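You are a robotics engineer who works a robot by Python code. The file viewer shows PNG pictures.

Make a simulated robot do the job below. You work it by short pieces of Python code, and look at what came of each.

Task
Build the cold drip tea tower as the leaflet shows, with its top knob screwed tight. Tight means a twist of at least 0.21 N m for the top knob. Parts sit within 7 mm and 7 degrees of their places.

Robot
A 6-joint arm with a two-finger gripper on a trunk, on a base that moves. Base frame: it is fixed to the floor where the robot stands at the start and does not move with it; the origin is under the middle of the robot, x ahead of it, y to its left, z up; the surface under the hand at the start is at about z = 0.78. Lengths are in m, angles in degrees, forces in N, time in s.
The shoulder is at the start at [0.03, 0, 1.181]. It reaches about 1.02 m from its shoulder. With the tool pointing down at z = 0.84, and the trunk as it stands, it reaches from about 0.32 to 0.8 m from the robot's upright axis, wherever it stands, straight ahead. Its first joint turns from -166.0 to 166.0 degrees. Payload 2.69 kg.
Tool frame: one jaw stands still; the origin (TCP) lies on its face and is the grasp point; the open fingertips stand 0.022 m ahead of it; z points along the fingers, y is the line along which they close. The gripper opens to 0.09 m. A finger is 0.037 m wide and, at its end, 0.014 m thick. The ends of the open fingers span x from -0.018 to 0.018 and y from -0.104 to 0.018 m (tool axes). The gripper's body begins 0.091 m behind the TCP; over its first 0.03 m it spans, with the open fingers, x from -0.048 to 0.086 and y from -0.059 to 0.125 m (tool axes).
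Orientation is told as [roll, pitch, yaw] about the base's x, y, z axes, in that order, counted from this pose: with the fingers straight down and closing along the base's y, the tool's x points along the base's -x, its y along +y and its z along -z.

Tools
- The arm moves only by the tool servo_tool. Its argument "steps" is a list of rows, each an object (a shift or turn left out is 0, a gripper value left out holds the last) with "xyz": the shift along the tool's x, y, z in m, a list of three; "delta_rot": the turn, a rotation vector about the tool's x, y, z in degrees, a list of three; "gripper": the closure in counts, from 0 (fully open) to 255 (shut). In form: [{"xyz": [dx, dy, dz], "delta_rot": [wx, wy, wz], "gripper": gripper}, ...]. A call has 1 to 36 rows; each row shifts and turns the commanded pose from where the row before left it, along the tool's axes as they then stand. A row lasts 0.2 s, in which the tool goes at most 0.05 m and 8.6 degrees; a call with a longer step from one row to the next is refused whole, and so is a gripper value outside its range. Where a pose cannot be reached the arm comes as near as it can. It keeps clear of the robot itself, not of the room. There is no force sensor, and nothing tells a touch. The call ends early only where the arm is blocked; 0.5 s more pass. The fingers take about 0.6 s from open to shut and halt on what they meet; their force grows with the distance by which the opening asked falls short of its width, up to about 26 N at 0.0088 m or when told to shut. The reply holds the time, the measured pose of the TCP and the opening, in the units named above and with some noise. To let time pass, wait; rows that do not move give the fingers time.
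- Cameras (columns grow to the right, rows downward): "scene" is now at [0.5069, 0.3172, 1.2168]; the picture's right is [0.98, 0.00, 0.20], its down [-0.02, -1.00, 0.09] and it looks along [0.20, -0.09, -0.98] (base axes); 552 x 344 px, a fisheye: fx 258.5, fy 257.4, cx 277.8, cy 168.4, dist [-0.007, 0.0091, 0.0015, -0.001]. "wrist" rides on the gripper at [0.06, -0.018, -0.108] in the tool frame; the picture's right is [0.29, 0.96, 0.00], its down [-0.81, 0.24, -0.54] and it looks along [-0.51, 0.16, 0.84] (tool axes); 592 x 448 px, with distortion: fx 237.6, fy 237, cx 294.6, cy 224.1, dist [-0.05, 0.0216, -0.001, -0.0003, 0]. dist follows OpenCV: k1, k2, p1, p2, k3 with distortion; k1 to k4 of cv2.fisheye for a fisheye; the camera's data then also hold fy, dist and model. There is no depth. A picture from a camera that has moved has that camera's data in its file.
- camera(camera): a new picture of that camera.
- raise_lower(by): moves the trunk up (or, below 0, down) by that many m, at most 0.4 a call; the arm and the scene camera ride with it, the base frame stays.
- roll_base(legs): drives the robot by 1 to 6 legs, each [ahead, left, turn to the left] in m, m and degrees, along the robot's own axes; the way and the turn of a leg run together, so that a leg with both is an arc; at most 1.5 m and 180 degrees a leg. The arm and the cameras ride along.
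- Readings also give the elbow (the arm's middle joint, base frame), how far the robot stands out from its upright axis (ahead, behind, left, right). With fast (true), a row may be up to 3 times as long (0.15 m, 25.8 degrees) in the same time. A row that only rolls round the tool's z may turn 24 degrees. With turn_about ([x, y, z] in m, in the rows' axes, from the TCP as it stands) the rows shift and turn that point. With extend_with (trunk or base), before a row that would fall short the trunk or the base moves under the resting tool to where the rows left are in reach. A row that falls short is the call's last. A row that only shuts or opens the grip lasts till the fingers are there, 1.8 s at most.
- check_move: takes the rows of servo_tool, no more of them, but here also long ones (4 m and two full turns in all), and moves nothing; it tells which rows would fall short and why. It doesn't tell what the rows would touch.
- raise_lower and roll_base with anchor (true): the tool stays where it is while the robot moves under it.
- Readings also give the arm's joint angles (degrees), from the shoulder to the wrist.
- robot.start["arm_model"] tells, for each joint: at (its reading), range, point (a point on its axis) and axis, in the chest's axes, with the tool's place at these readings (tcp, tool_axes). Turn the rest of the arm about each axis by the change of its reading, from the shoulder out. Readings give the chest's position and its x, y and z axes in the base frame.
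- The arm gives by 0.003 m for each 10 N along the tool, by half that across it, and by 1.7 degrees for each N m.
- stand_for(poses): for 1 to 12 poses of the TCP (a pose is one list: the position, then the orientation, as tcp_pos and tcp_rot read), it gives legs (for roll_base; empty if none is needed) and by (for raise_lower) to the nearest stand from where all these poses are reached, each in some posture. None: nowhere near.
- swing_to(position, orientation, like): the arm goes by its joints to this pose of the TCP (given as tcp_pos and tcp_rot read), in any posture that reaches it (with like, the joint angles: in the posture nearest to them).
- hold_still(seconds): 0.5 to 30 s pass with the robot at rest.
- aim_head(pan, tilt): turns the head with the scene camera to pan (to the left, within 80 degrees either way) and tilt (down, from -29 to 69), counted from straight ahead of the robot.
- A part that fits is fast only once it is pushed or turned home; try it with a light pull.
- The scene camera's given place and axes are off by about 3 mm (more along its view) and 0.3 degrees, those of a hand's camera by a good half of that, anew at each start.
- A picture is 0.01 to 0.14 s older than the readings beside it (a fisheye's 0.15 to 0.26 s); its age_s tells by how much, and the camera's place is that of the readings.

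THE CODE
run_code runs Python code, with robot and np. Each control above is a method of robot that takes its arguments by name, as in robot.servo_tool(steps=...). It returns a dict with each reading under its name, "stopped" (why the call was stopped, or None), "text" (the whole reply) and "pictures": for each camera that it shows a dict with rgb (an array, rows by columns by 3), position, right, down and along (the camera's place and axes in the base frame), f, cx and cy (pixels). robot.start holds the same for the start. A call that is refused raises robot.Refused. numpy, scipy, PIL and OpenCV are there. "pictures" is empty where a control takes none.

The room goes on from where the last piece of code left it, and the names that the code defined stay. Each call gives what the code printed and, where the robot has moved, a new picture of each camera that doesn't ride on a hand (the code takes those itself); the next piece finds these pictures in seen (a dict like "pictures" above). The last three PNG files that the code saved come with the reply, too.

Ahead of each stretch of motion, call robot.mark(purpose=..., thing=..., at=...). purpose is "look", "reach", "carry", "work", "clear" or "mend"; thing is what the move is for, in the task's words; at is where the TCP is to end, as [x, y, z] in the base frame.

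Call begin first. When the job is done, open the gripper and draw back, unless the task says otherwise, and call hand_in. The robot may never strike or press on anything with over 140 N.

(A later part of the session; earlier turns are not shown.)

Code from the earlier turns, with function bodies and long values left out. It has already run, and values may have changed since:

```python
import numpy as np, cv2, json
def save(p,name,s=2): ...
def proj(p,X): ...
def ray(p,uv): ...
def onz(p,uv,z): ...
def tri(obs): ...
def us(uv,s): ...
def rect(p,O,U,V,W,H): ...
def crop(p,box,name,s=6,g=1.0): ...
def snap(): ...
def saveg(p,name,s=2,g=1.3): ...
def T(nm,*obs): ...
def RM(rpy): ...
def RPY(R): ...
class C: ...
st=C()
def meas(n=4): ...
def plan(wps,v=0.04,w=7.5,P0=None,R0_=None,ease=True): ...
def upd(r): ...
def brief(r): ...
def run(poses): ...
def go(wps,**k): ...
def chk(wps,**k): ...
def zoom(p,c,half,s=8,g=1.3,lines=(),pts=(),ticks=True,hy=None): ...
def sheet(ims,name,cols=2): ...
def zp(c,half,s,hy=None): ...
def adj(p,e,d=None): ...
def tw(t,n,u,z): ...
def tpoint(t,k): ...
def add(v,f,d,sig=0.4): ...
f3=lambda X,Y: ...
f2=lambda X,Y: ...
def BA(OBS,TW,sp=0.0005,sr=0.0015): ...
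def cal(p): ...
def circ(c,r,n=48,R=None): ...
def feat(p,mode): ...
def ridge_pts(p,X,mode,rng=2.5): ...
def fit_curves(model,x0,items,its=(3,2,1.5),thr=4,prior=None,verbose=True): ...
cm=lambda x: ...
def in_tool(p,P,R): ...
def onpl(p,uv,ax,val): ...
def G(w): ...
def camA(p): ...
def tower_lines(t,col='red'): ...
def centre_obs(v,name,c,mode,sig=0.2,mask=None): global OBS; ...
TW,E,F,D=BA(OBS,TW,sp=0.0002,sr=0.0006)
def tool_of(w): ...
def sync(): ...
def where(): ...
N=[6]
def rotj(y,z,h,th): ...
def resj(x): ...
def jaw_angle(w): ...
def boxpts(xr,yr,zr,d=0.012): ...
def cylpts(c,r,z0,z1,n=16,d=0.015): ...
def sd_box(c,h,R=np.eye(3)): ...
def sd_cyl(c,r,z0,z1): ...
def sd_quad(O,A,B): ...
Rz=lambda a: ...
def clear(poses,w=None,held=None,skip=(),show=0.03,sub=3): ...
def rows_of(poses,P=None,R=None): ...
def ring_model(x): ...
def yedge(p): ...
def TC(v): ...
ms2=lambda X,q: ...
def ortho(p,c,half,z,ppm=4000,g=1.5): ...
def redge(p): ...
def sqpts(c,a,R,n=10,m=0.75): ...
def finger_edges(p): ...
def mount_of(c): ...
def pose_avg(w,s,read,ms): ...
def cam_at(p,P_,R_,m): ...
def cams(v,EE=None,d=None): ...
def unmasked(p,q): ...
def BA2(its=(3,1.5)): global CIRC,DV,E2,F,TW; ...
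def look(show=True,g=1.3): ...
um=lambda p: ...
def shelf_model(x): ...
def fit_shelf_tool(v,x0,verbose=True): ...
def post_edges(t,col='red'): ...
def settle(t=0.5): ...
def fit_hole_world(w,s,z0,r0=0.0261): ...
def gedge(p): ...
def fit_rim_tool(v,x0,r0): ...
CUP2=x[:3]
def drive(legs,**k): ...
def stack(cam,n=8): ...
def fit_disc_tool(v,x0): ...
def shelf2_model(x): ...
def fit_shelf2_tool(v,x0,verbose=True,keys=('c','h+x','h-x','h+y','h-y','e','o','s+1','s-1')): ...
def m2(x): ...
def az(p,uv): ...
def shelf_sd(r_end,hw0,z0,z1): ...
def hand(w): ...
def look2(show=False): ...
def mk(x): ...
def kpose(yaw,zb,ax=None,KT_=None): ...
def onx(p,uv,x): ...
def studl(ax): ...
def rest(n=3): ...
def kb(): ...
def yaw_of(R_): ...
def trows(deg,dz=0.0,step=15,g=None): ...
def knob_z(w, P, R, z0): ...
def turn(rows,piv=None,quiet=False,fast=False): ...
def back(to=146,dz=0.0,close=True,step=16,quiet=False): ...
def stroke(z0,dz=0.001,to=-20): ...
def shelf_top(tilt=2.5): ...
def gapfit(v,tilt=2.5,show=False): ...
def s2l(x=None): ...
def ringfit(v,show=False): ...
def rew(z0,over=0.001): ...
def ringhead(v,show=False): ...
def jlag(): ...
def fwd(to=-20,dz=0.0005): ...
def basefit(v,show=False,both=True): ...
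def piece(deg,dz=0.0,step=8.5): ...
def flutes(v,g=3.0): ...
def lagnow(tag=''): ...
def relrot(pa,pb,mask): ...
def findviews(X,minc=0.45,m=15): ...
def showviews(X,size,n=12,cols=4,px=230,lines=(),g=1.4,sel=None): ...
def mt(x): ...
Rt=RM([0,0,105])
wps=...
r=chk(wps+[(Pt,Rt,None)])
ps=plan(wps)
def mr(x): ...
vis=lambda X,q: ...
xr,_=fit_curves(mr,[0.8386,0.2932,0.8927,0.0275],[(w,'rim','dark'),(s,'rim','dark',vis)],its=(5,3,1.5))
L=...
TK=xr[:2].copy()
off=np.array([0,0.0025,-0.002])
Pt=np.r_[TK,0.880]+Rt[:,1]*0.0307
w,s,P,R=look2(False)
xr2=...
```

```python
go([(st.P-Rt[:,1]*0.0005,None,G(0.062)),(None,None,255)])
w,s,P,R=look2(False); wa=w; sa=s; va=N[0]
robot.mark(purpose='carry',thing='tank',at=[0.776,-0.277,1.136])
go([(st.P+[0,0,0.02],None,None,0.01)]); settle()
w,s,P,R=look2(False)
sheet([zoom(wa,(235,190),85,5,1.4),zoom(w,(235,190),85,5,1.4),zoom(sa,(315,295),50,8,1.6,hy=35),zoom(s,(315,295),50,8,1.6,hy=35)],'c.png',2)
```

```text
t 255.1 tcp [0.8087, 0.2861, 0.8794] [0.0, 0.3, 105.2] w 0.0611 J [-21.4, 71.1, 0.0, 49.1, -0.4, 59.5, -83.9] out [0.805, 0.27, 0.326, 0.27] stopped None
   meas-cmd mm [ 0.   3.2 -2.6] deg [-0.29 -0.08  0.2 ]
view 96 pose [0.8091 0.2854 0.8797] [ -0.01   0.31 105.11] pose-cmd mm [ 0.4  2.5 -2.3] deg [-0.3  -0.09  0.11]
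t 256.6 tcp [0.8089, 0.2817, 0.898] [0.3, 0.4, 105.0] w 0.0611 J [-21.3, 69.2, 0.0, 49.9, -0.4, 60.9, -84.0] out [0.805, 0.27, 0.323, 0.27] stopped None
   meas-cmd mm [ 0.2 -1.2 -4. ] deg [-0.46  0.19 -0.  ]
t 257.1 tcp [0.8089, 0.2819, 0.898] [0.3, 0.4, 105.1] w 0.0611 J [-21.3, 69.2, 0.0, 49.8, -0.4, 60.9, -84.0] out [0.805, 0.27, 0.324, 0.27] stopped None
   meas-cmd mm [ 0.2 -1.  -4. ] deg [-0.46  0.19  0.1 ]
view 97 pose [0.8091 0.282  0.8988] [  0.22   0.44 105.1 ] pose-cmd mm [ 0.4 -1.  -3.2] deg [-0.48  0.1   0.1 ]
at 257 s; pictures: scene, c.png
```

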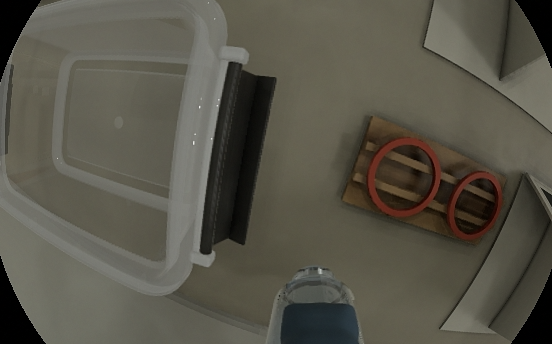

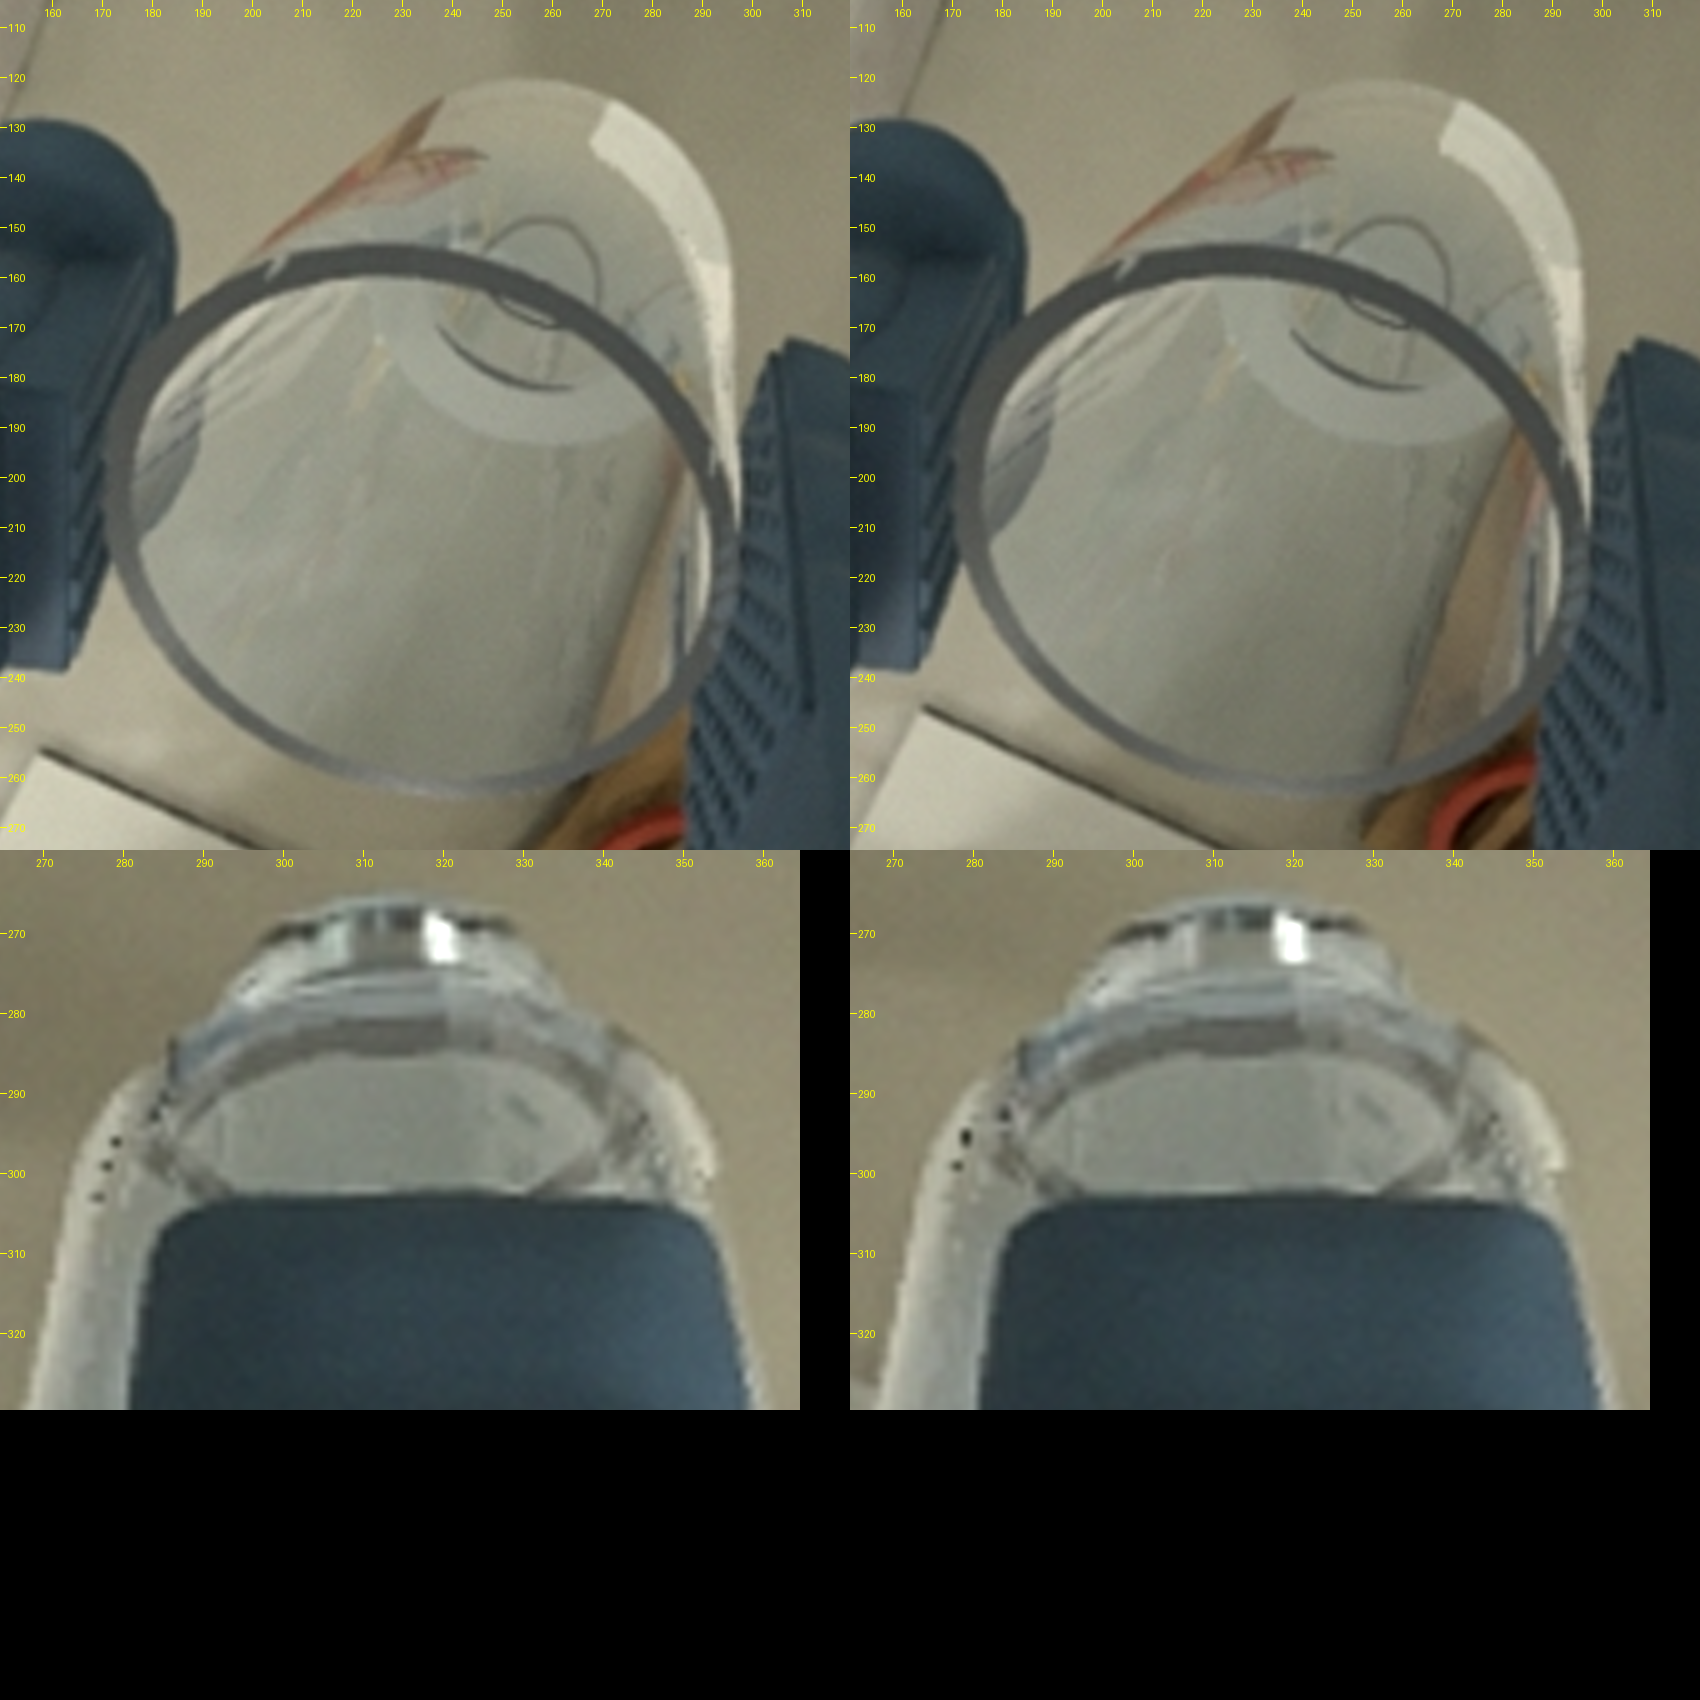

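```python
wt=in_tool(w,P,R); stl=in_tool(s,P,R)
def mtk(x):
    ax=lambda z:[x[0]+x[2]*(z+0.0126),x[1]+x[3]*(z+0.0126),z]
    return {'ro':circ(ax(-0.0126),x[4],72),'ri':circ(ax(-0.0126),x[5],72),'sh':circ(ax(x[6]),x[4],72),'nk':circ(ax(0.098),x[7],72)}
far=lambda X,q:(q[:,1]>215)&(q[:,0]<285)&(q[:,0]>178)|((q[:,1]<175)&(q[:,0]>185)&(q[:,0]<285))
xa,d=fit_curves(mtk,[-0.001,-0.0295,0,0,0.0295,0.0272,0.076,0.0175],[(wt,'ro','edge',far),(wt,'ri','edge'),(wt,'sh','edge',lambda X,q:(q[:,1]<152)&(q[:,0]>238)),(stl,'sh','cedge',lambda X,q:(q[:,1]<300)&(np.abs(q[:,0]-314)>27)),(stl,'nk','cedge',lambda X,q:(q[:,1]<274))],its=(2,1.5,1.5),thr=2,prior=lambda x:np.array([(x[7]-0.0178)*3000]))
M=mtk(xa); print('neck in tool',xa[0]+xa[2]*0.11,xa[1]+xa[3]*0.11,'tilt',np.degrees(xa[2:4]))
sheet([zoom(wt,(235,190),85,5,1.4,[(M[k],(255,0,0)) for k in('ro','ri','sh')]),zoom(stl,(315,295),50,8,1.6,[(M[k],(255,0,0)) for k in('sh','nk')],hy=35)],'c.png',2)
HOLE=np.array([0.805,-0.2695])
heldT=np.r_[cylpts((-0.001,-0.0295),0.0297,-0.0126,0.077),cylpts((-0.001,-0.0295),0.018,0.077,0.098)]
Rt2=RM([0,0,75]); Ph=np.r_[HOLE,1.058+0.03+0.098]-Rt2@[-0.001,-0.0295,0]
wps=[([0.795,0.265,0.99],None,None,0.04),([0.775,0.1,1.11],RM([0,0,95]),None,0.048),([0.77,-0.17,1.19],RM([0,0,80]),None,0.048),(Ph,Rt2,None,0.035)]
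chk(wps); clear(plan(wps),0.061,heldT,skip=('tank',))
```

```text
fit [-0.0019 -0.0289  0.0089 -0.0038  0.0297  0.0269  0.065   0.0177] med|r| 0.11 n [40, 69, 18, 7, 20]
neck in tool -0.0009152634008229436 -0.029285818846638254 tilt [ 0.5124 -0.2189]
every row is in reach
17 rows; clear mm: []
at 257 s; pictures: scene, c.png
```

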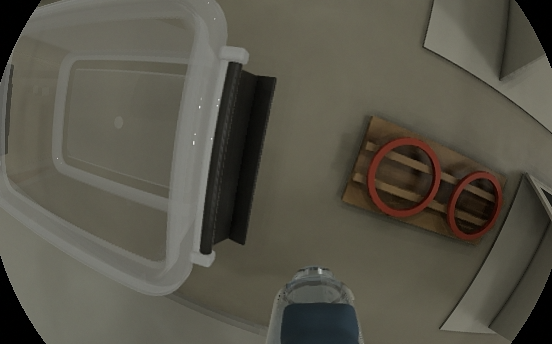

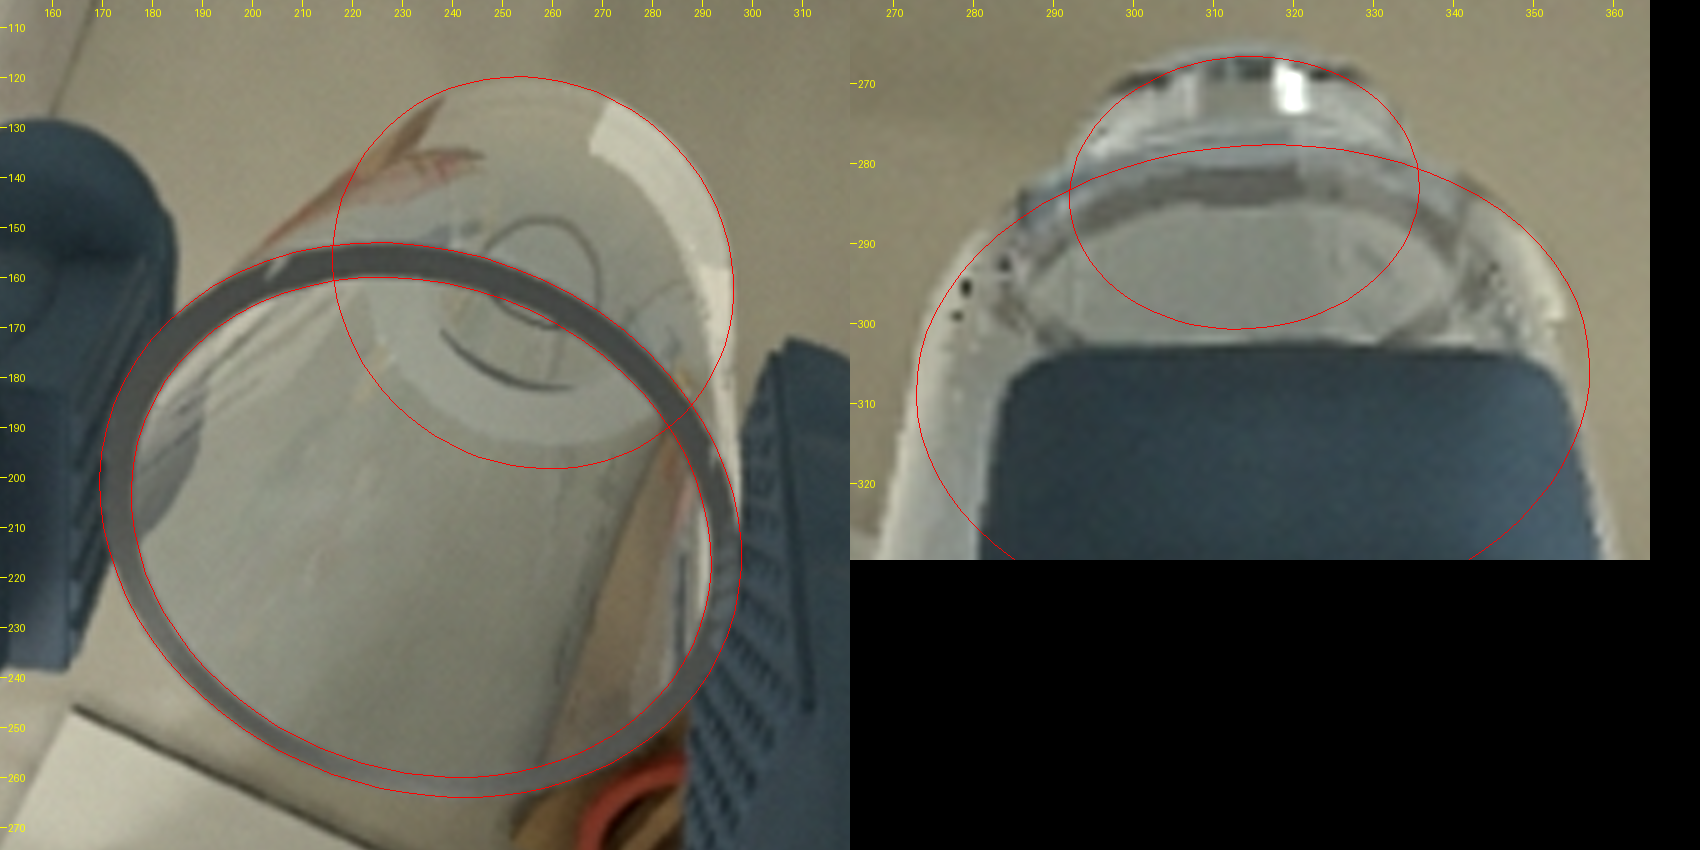

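```python
NK=np.array([-0.0009,-0.0293,0.098])
run(plan(wps)); settle()
w,s,P,R=look2(True)
print('neck',P+R@NK)
```

```text
t 261.0 tcp [0.7777, -0.2657, 1.1852] [0.2, 0.0, 75.3] w 0.0609 J [22.7, 51.5, 0.0, 40.7, 0.1, 87.7, -98.5] out [0.779, 0.27, 0.27, 0.369] stopped None
   meas-cmd mm [ 1.5 -2.9 -0.8] deg [0.05 0.19 0.3 ]
t 261.5 tcp [0.7772, -0.2657, 1.1847] [0.1, 0.1, 75.3] w 0.061 J [22.7, 51.5, 0.0, 40.9, 0.0, 87.5, -98.5] out [0.778, 0.27, 0.27, 0.368] stopped None
   meas-cmd mm [ 1.  -2.9 -1.3] deg [-0.07  0.12  0.3 ]
view 98 pose [ 0.7779 -0.2656  1.185 ] [ 0.13  0.03 75.28] pose-cmd mm [ 1.6 -2.8 -1. ] deg [0.01 0.13 0.28]
neck [ 0.8062 -0.2722  1.087 ]
at 261 s; pictures: scene, a.png, b.png
```

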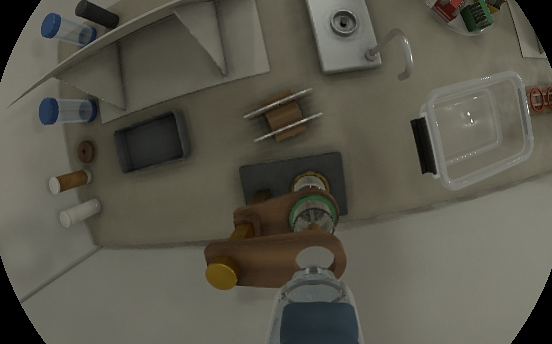

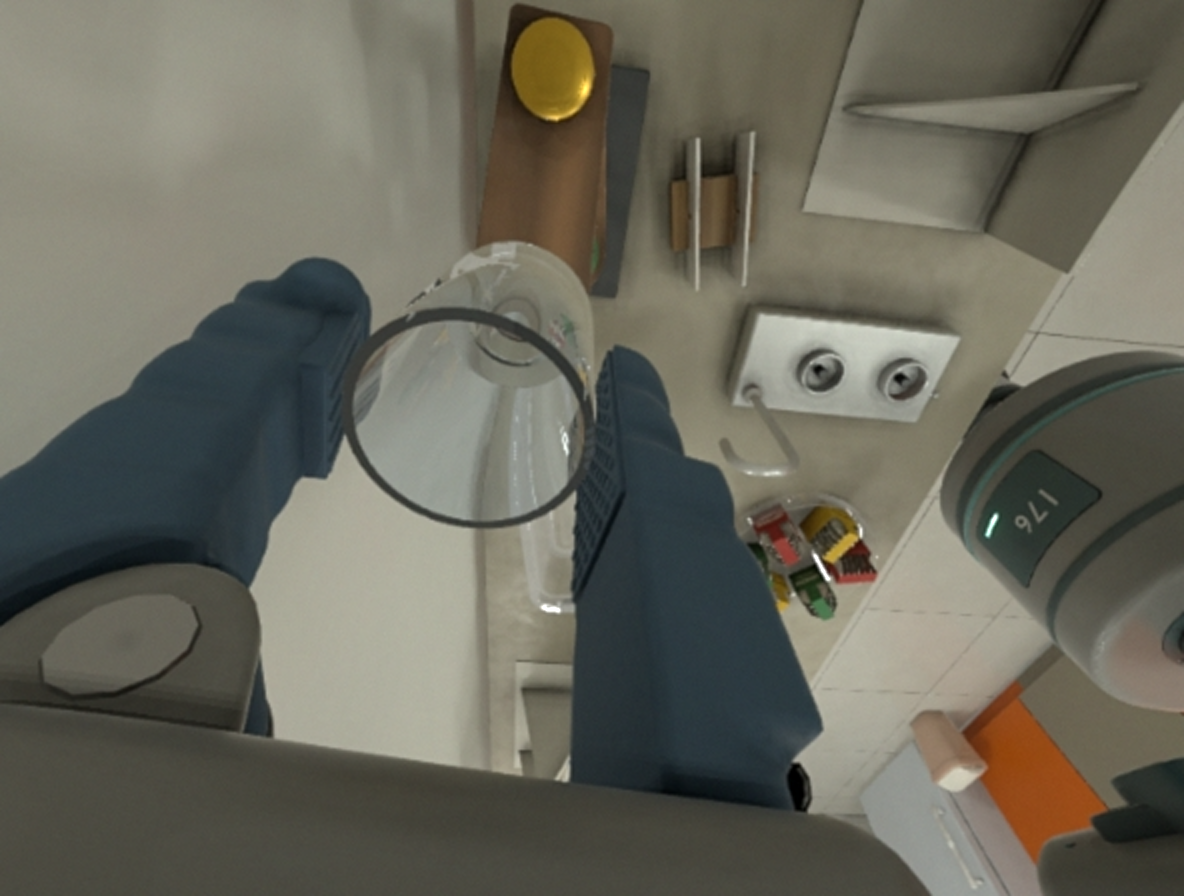

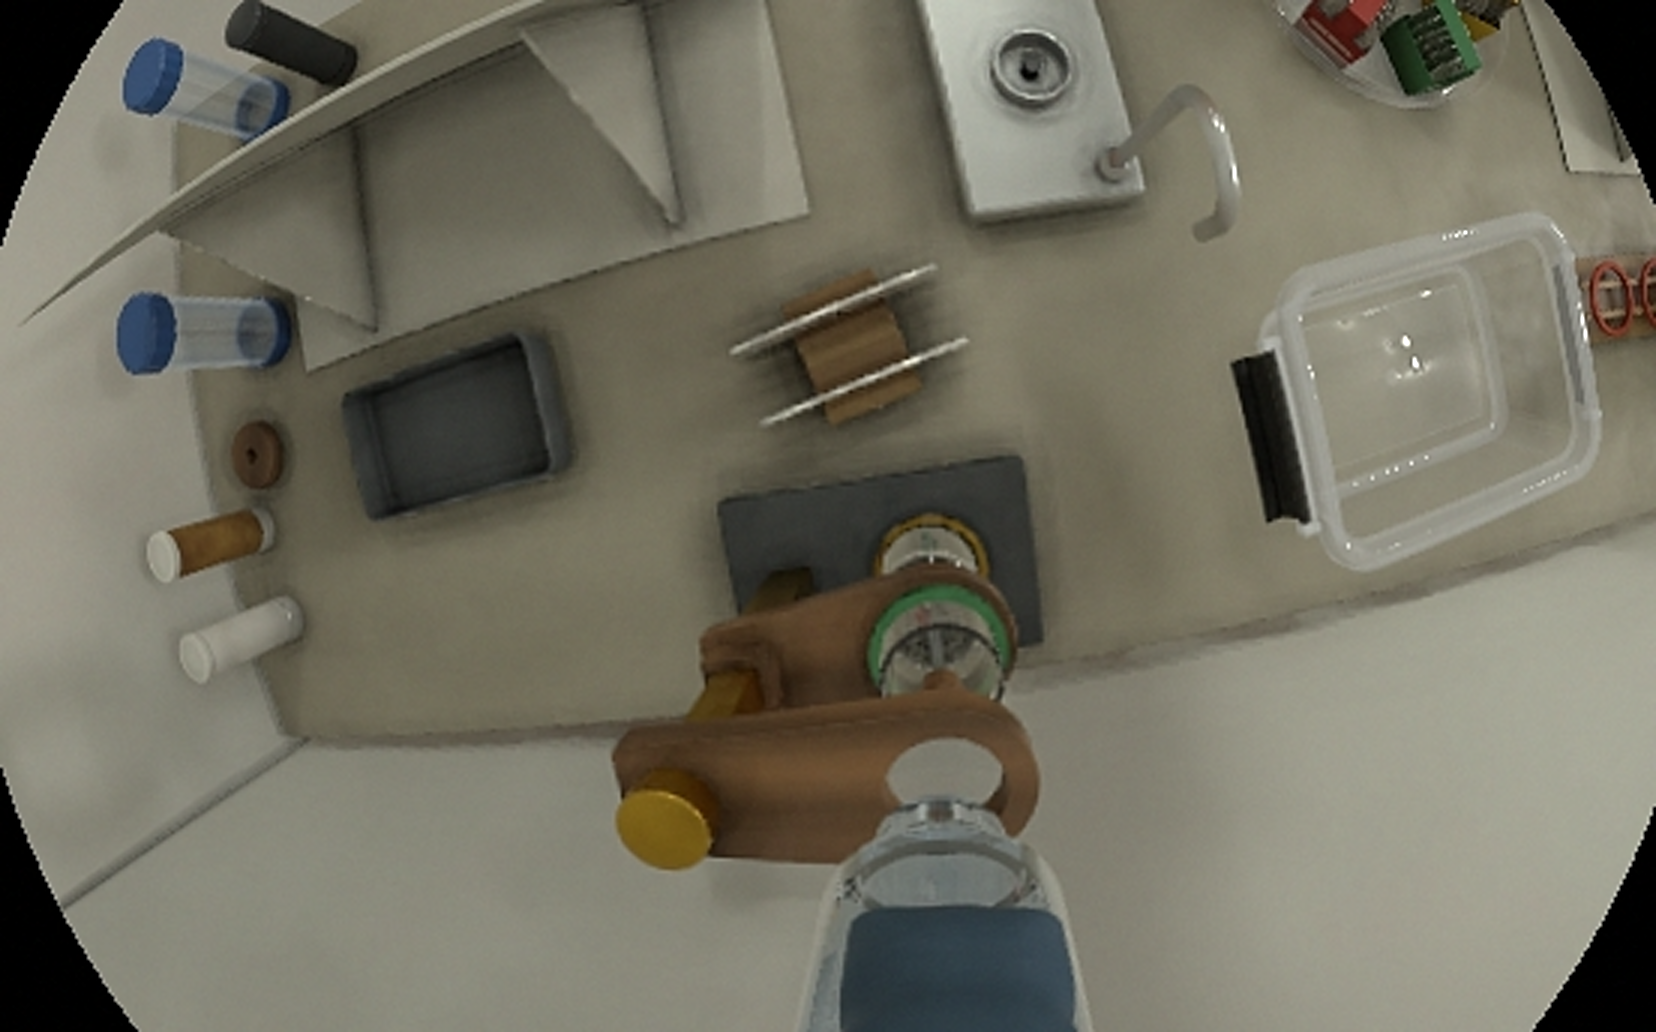

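```python
def md(x):
    M=m2(np.r_[x[0],x[1],x[2],x[4],0,x[3]]); M['top']=circ([x[0],x[1],x[5]],0.015,72); return M
items=[(s,'c','cedge',lambda X,q:q[:,1]<263),(s,'o','cedge',lambda X,q:(q[:,0]>335)&(q[:,1]<275)),(s,'s-1','cedge',lambda X,q:(q[:,0]>242)&(q[:,0]<278)),(s,'e','cedge'),(s,'top','cedge'),
       (w,'s-1','cedge',lambda X,q:q[:,1]<120),(w,'s+1','cedge',lambda X,q:(q[:,1]<120)&(q[:,1]>15)),(w,'e','cedge'),(w,'top','cedge')]
xs,d=fit_curves(md,[0.795,-0.354,1.057,np.radians(-3),0,1.0742],items,its=(4,2.5,1.5),thr=3,prior=lambda x:np.array([x[4]*50]))
M=md(xs); HOLE=M['c'][:-1].mean(0); print('hole',HOLE,'yaw',np.degrees(xs[3]),'tilt',np.degrees(xs[4]))
L=[(M[k],(0,255,0)) for k in('c','o','s+1','s-1','e','top')]+[(circ(P+R@NK,0.0177),(255,0,0))]
sheet([zoom(s,(275,258),78,6,1.5,L,hy=45),zoom(w,(272,80),60,5,1.5,L,hy=80)],'c.png',2)
```

```text
fit [ 0.7944 -0.3541  1.0538 -0.0863 -0.003   1.0733] med|r| 0.22 n [23, 8, 7, 14, 70, 13, 10, 0, 73]
hole [ 0.8072 -0.2702  1.0535] yaw -4.946836773047596 tilt -0.17169298189398144
at 261 s; pictures: c.png
```

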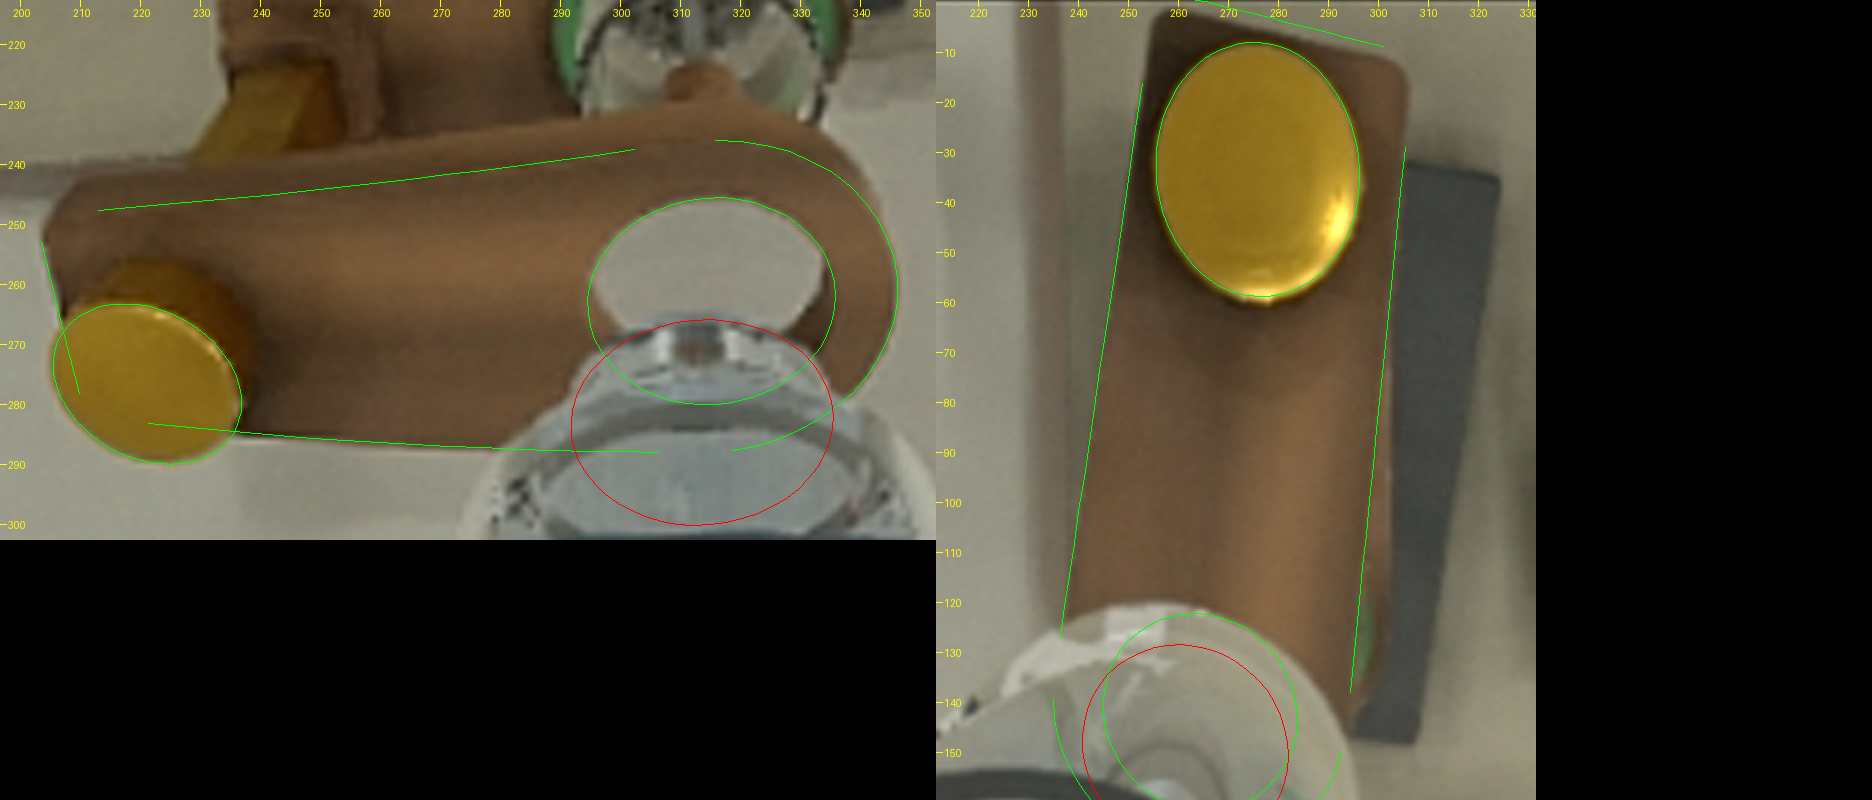

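```python
def md(x):
    M=m2(np.r_[x[0],x[1],x[2],0,0,x[3]]); M['cl']=M['c']-[0,0,0.0152]; M['sl']=M['s+1']-[0,0,0.0152]; M['ol']=M['o']-[0,0,0.0152]; return M
items=[(s,'c','cedge',lambda X,q:q[:,1]<254),(s,'cl','cedge',lambda X,q:(q[:,1]>258)&(q[:,1]<266)&(np.abs(q[:,0]-315)>12)),(s,'o','cedge',lambda X,q:(q[:,0]>342)&(q[:,1]<275)),(s,'s-1','cedge',lambda X,q:(q[:,0]>242)&(q[:,0]<278)),(s,'sl','cedge',lambda X,q:(q[:,0]<226)),
       (w,'s-1','cedge',lambda X,q:(q[:,1]<120)&(q[:,1]>15)),(w,'s+1','cedge',lambda X,q:(q[:,1]<70)&(q[:,1]>15))]
xs,d=fit_curves(md,[0.795,-0.354,1.0565,np.radians(-4)],items,its=(3,2,1.5),thr=3)
M=md(xs); HOLE=M['c'][:-1].mean(0); print('hole',HOLE,'yaw',np.degrees(xs[3]))
b=basefit(98)
t=dict(TW); t['x']+=b[0]; t['y']+=b[1]; t['yaw']+=b[2]; print('base ring',tpoint(t,'ring'),'post',t['x'],t['y'])
L=[(M[k],(0,255,0)) for k in('c','cl','o','s+1','s-1','e','sl')]+tower_lines(t)
sheet([zoom(s,(275,220),78,6,1.5,L,hy=75),zoom(w,(280,80),60,5,1.5,L,hy=80)],'c.png',2)
print(CUP2)
```

```text
fit [ 0.7942 -0.3545  1.0548 -0.0802] med|r| 0.1 n [15, 8, 8, 7, 1, 13, 5]
hole [ 0.8065 -0.2705  1.0548] yaw -4.594679601766049
 base 98 d [-3.8 -2. ] yaw -1.15 n 85
base ring [ 0.7992 -0.2702  0.8121] post 0.7920170176541951 -0.3544166900987832
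[ 0.8025 -0.2674  0.9803]
at 261 s; pictures: c.png
```

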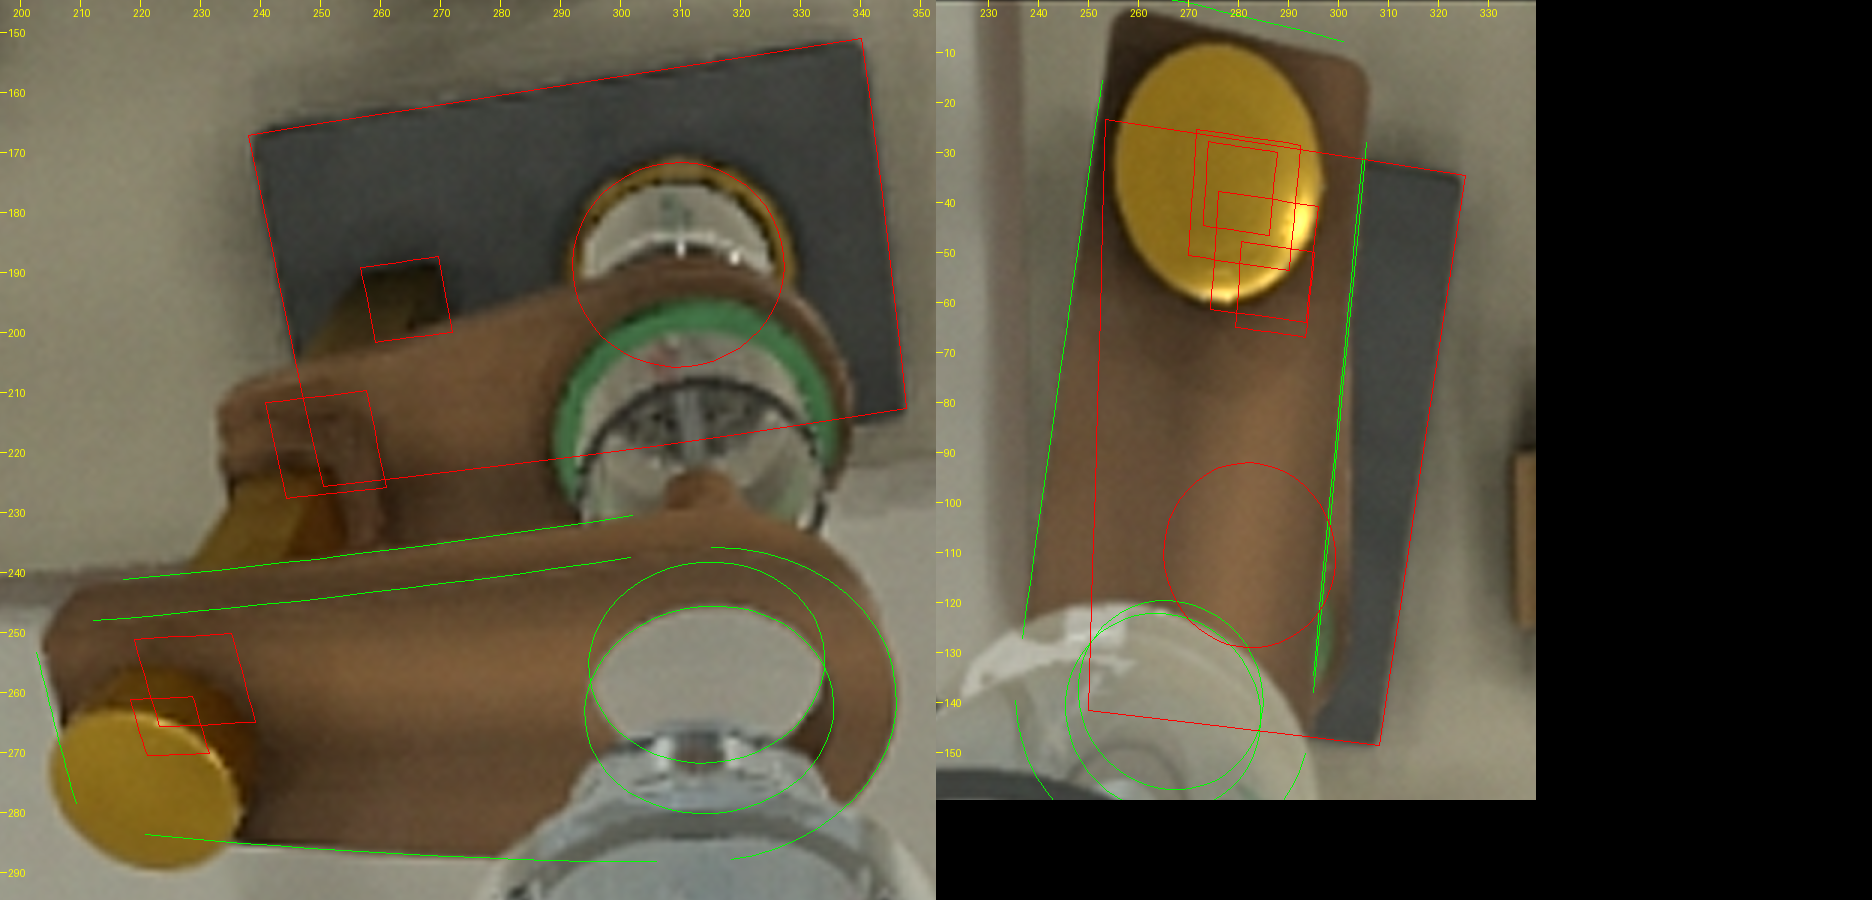

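```python
HT=np.array([0.8062,-0.2705])
nk=P+R@NK
go([(st.P+[HT[0]-nk[0],(HT[1]-nk[1])*0.6,1.061-nk[2]],None,None,0.011)]); settle()
w,s,P,R=look2(False); nk=P+R@NK; print('neck',nk,HT)
L=[(M[k],(0,255,0)) for k in('c','o','s+1','s-1','e','sl')]+[(circ(nk,0.0177),(255,0,0))]
sheet([zoom(s,(300,275),60,7,1.5,L,hy=40),zoom(s,(300,275),60,7,1.5,hy=40),zoom(w,(272,100),60,5,1.5,L,hy=60)],'c.png',2)
```

```text
t 263.1 tcp [0.7782, -0.2622, 1.1596] [0.1, 0.1, 75.3] w 0.061 J [22.5, 50.8, 0.0, 46.3, 0.0, 82.8, -98.3] out [0.777, 0.27, 0.27, 0.365] stopped None
   meas-cmd mm [ 2.  -0.4 -0.4] deg [-0.07  0.12  0.3 ]
t 263.6 tcp [0.7782, -0.2624, 1.1597] [0.1, 0.1, 75.3] w 0.061 J [22.5, 50.8, 0.0, 46.3, 0.0, 82.8, -98.3] out [0.777, 0.27, 0.27, 0.365] stopped None
   meas-cmd mm [ 2.  -0.6 -0.3] deg [-0.07  0.12  0.3 ]
view 99 pose [ 0.7773 -0.2616  1.1594] [ 0.13  0.01 75.29] pose-cmd mm [ 1.1  0.2 -0.6] deg [0.03 0.12 0.29]
neck [ 0.8057 -0.2681  1.0613] [ 0.8062 -0.2705]
at 264 s; pictures: scene, c.png
```

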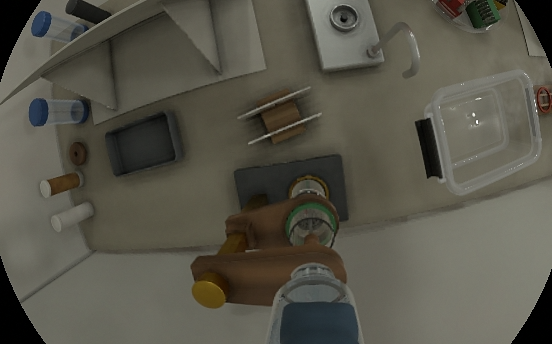

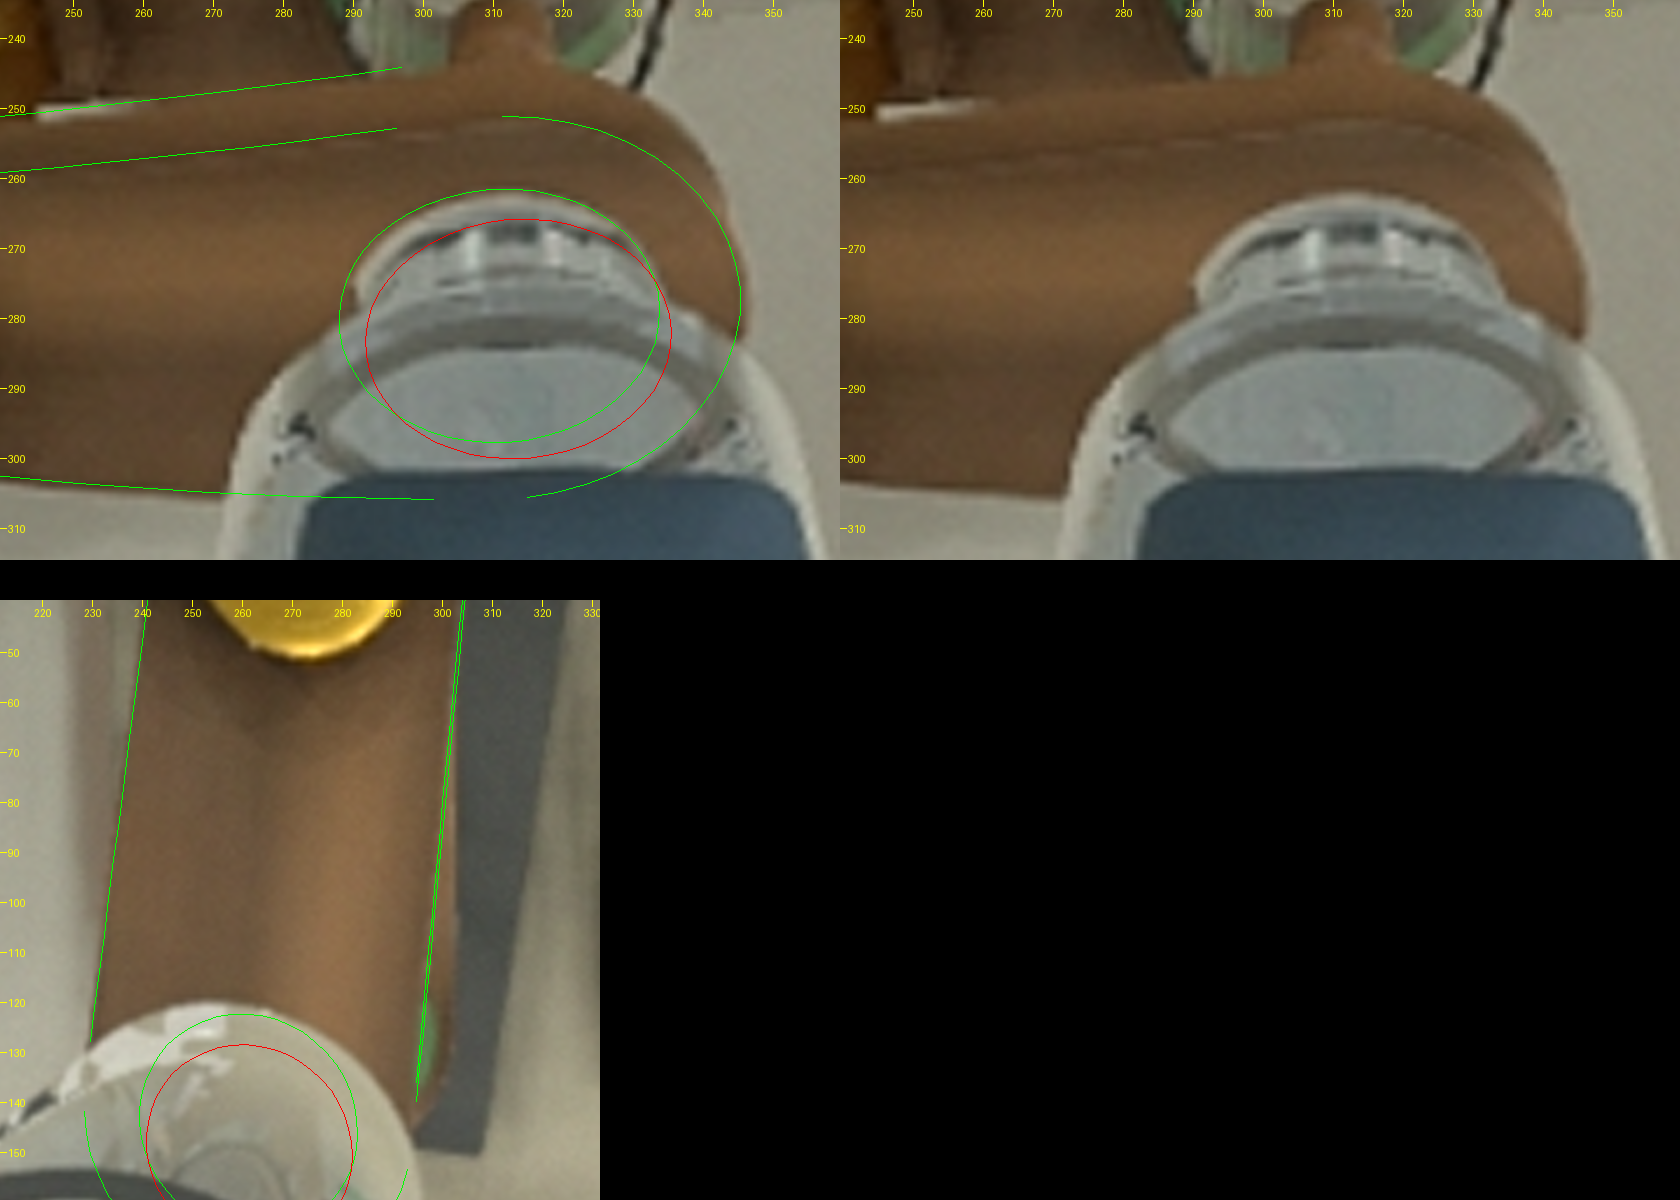

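```python
go([(st.P+[0.0002,-0.0016,-0.002],None,None,0.003),(st.P+[0.0002,-0.0016,-0.012],None,None,0.004)]); print('neck',st.mP+st.mR@NK)
for dz in(0.009,0.004,0.003,0.003,0.003,0.003):
    if st.mP[2]-st.P[2]>0.0012: break
    go([(st.P+[0,0,-dz],None,None,0.0045)]); print('neck',st.mP+st.mR@NK)
settle(); w,s,P,R=look2(False); nk=P+R@NK; print('neck',nk,HT)
L=[(M[k],(0,255,0)) for k in('c','o','s+1','s-1','e','sl')]+[(circ(nk,0.0177),(255,0,0))]
sheet([zoom(s,(300,280),60,7,1.5,L,hy=40),zoom(s,(300,280),60,7,1.5,hy=40),zoom(w,(240,180),90,4,1.5,L,hy=90)],'c.png',2)
```

```text
t 264.9 tcp [0.7774, -0.2626, 1.1468] [-0.2, 0.0, 74.8] w 0.061 J [22.6, 50.6, 0.0, 48.3, 0.0, 80.6, -97.9] out [0.777, 0.27, 0.27, 0.366] stopped None
   meas-cmd mm [ 1.   0.8 -1.2] deg [-0.05 -0.19 -0.2 ]
neck [ 0.8062 -0.2695  1.0489]
t 265.6 tcp [0.7772, -0.2639, 1.1455] [-0.3, 0.1, 74.8] w 0.061 J [22.6, 50.8, 0.0, 48.4, 0.0, 80.1, -97.9] out [0.777, 0.27, 0.27, 0.366] stopped None
   meas-cmd mm [ 0.8 -0.5  6.5] deg [-0.17 -0.26 -0.2 ]
neck [ 0.8062 -0.271   1.0477]
t 266.1 tcp [0.7775, -0.2639, 1.1455] [-0.2, 0.2, 74.7] w 0.0609 J [22.6, 51.0, 0.0, 48.1, -0.1, 80.4, -97.8] out [0.777, 0.27, 0.27, 0.366] stopped None
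   meas-cmd mm [ 1.1 -0.5  6.5] deg [-0.25 -0.14 -0.3 ]
view 100 pose [ 0.7772 -0.2633  1.1455] [-0.32  0.17 74.71] pose-cmd mm [0.8 0.1 6.5] deg [-0.24 -0.26 -0.28]
neck [ 0.8062 -0.2706  1.0477] [ 0.8062 -0.2705]
at 266 s; pictures: scene, c.png
```

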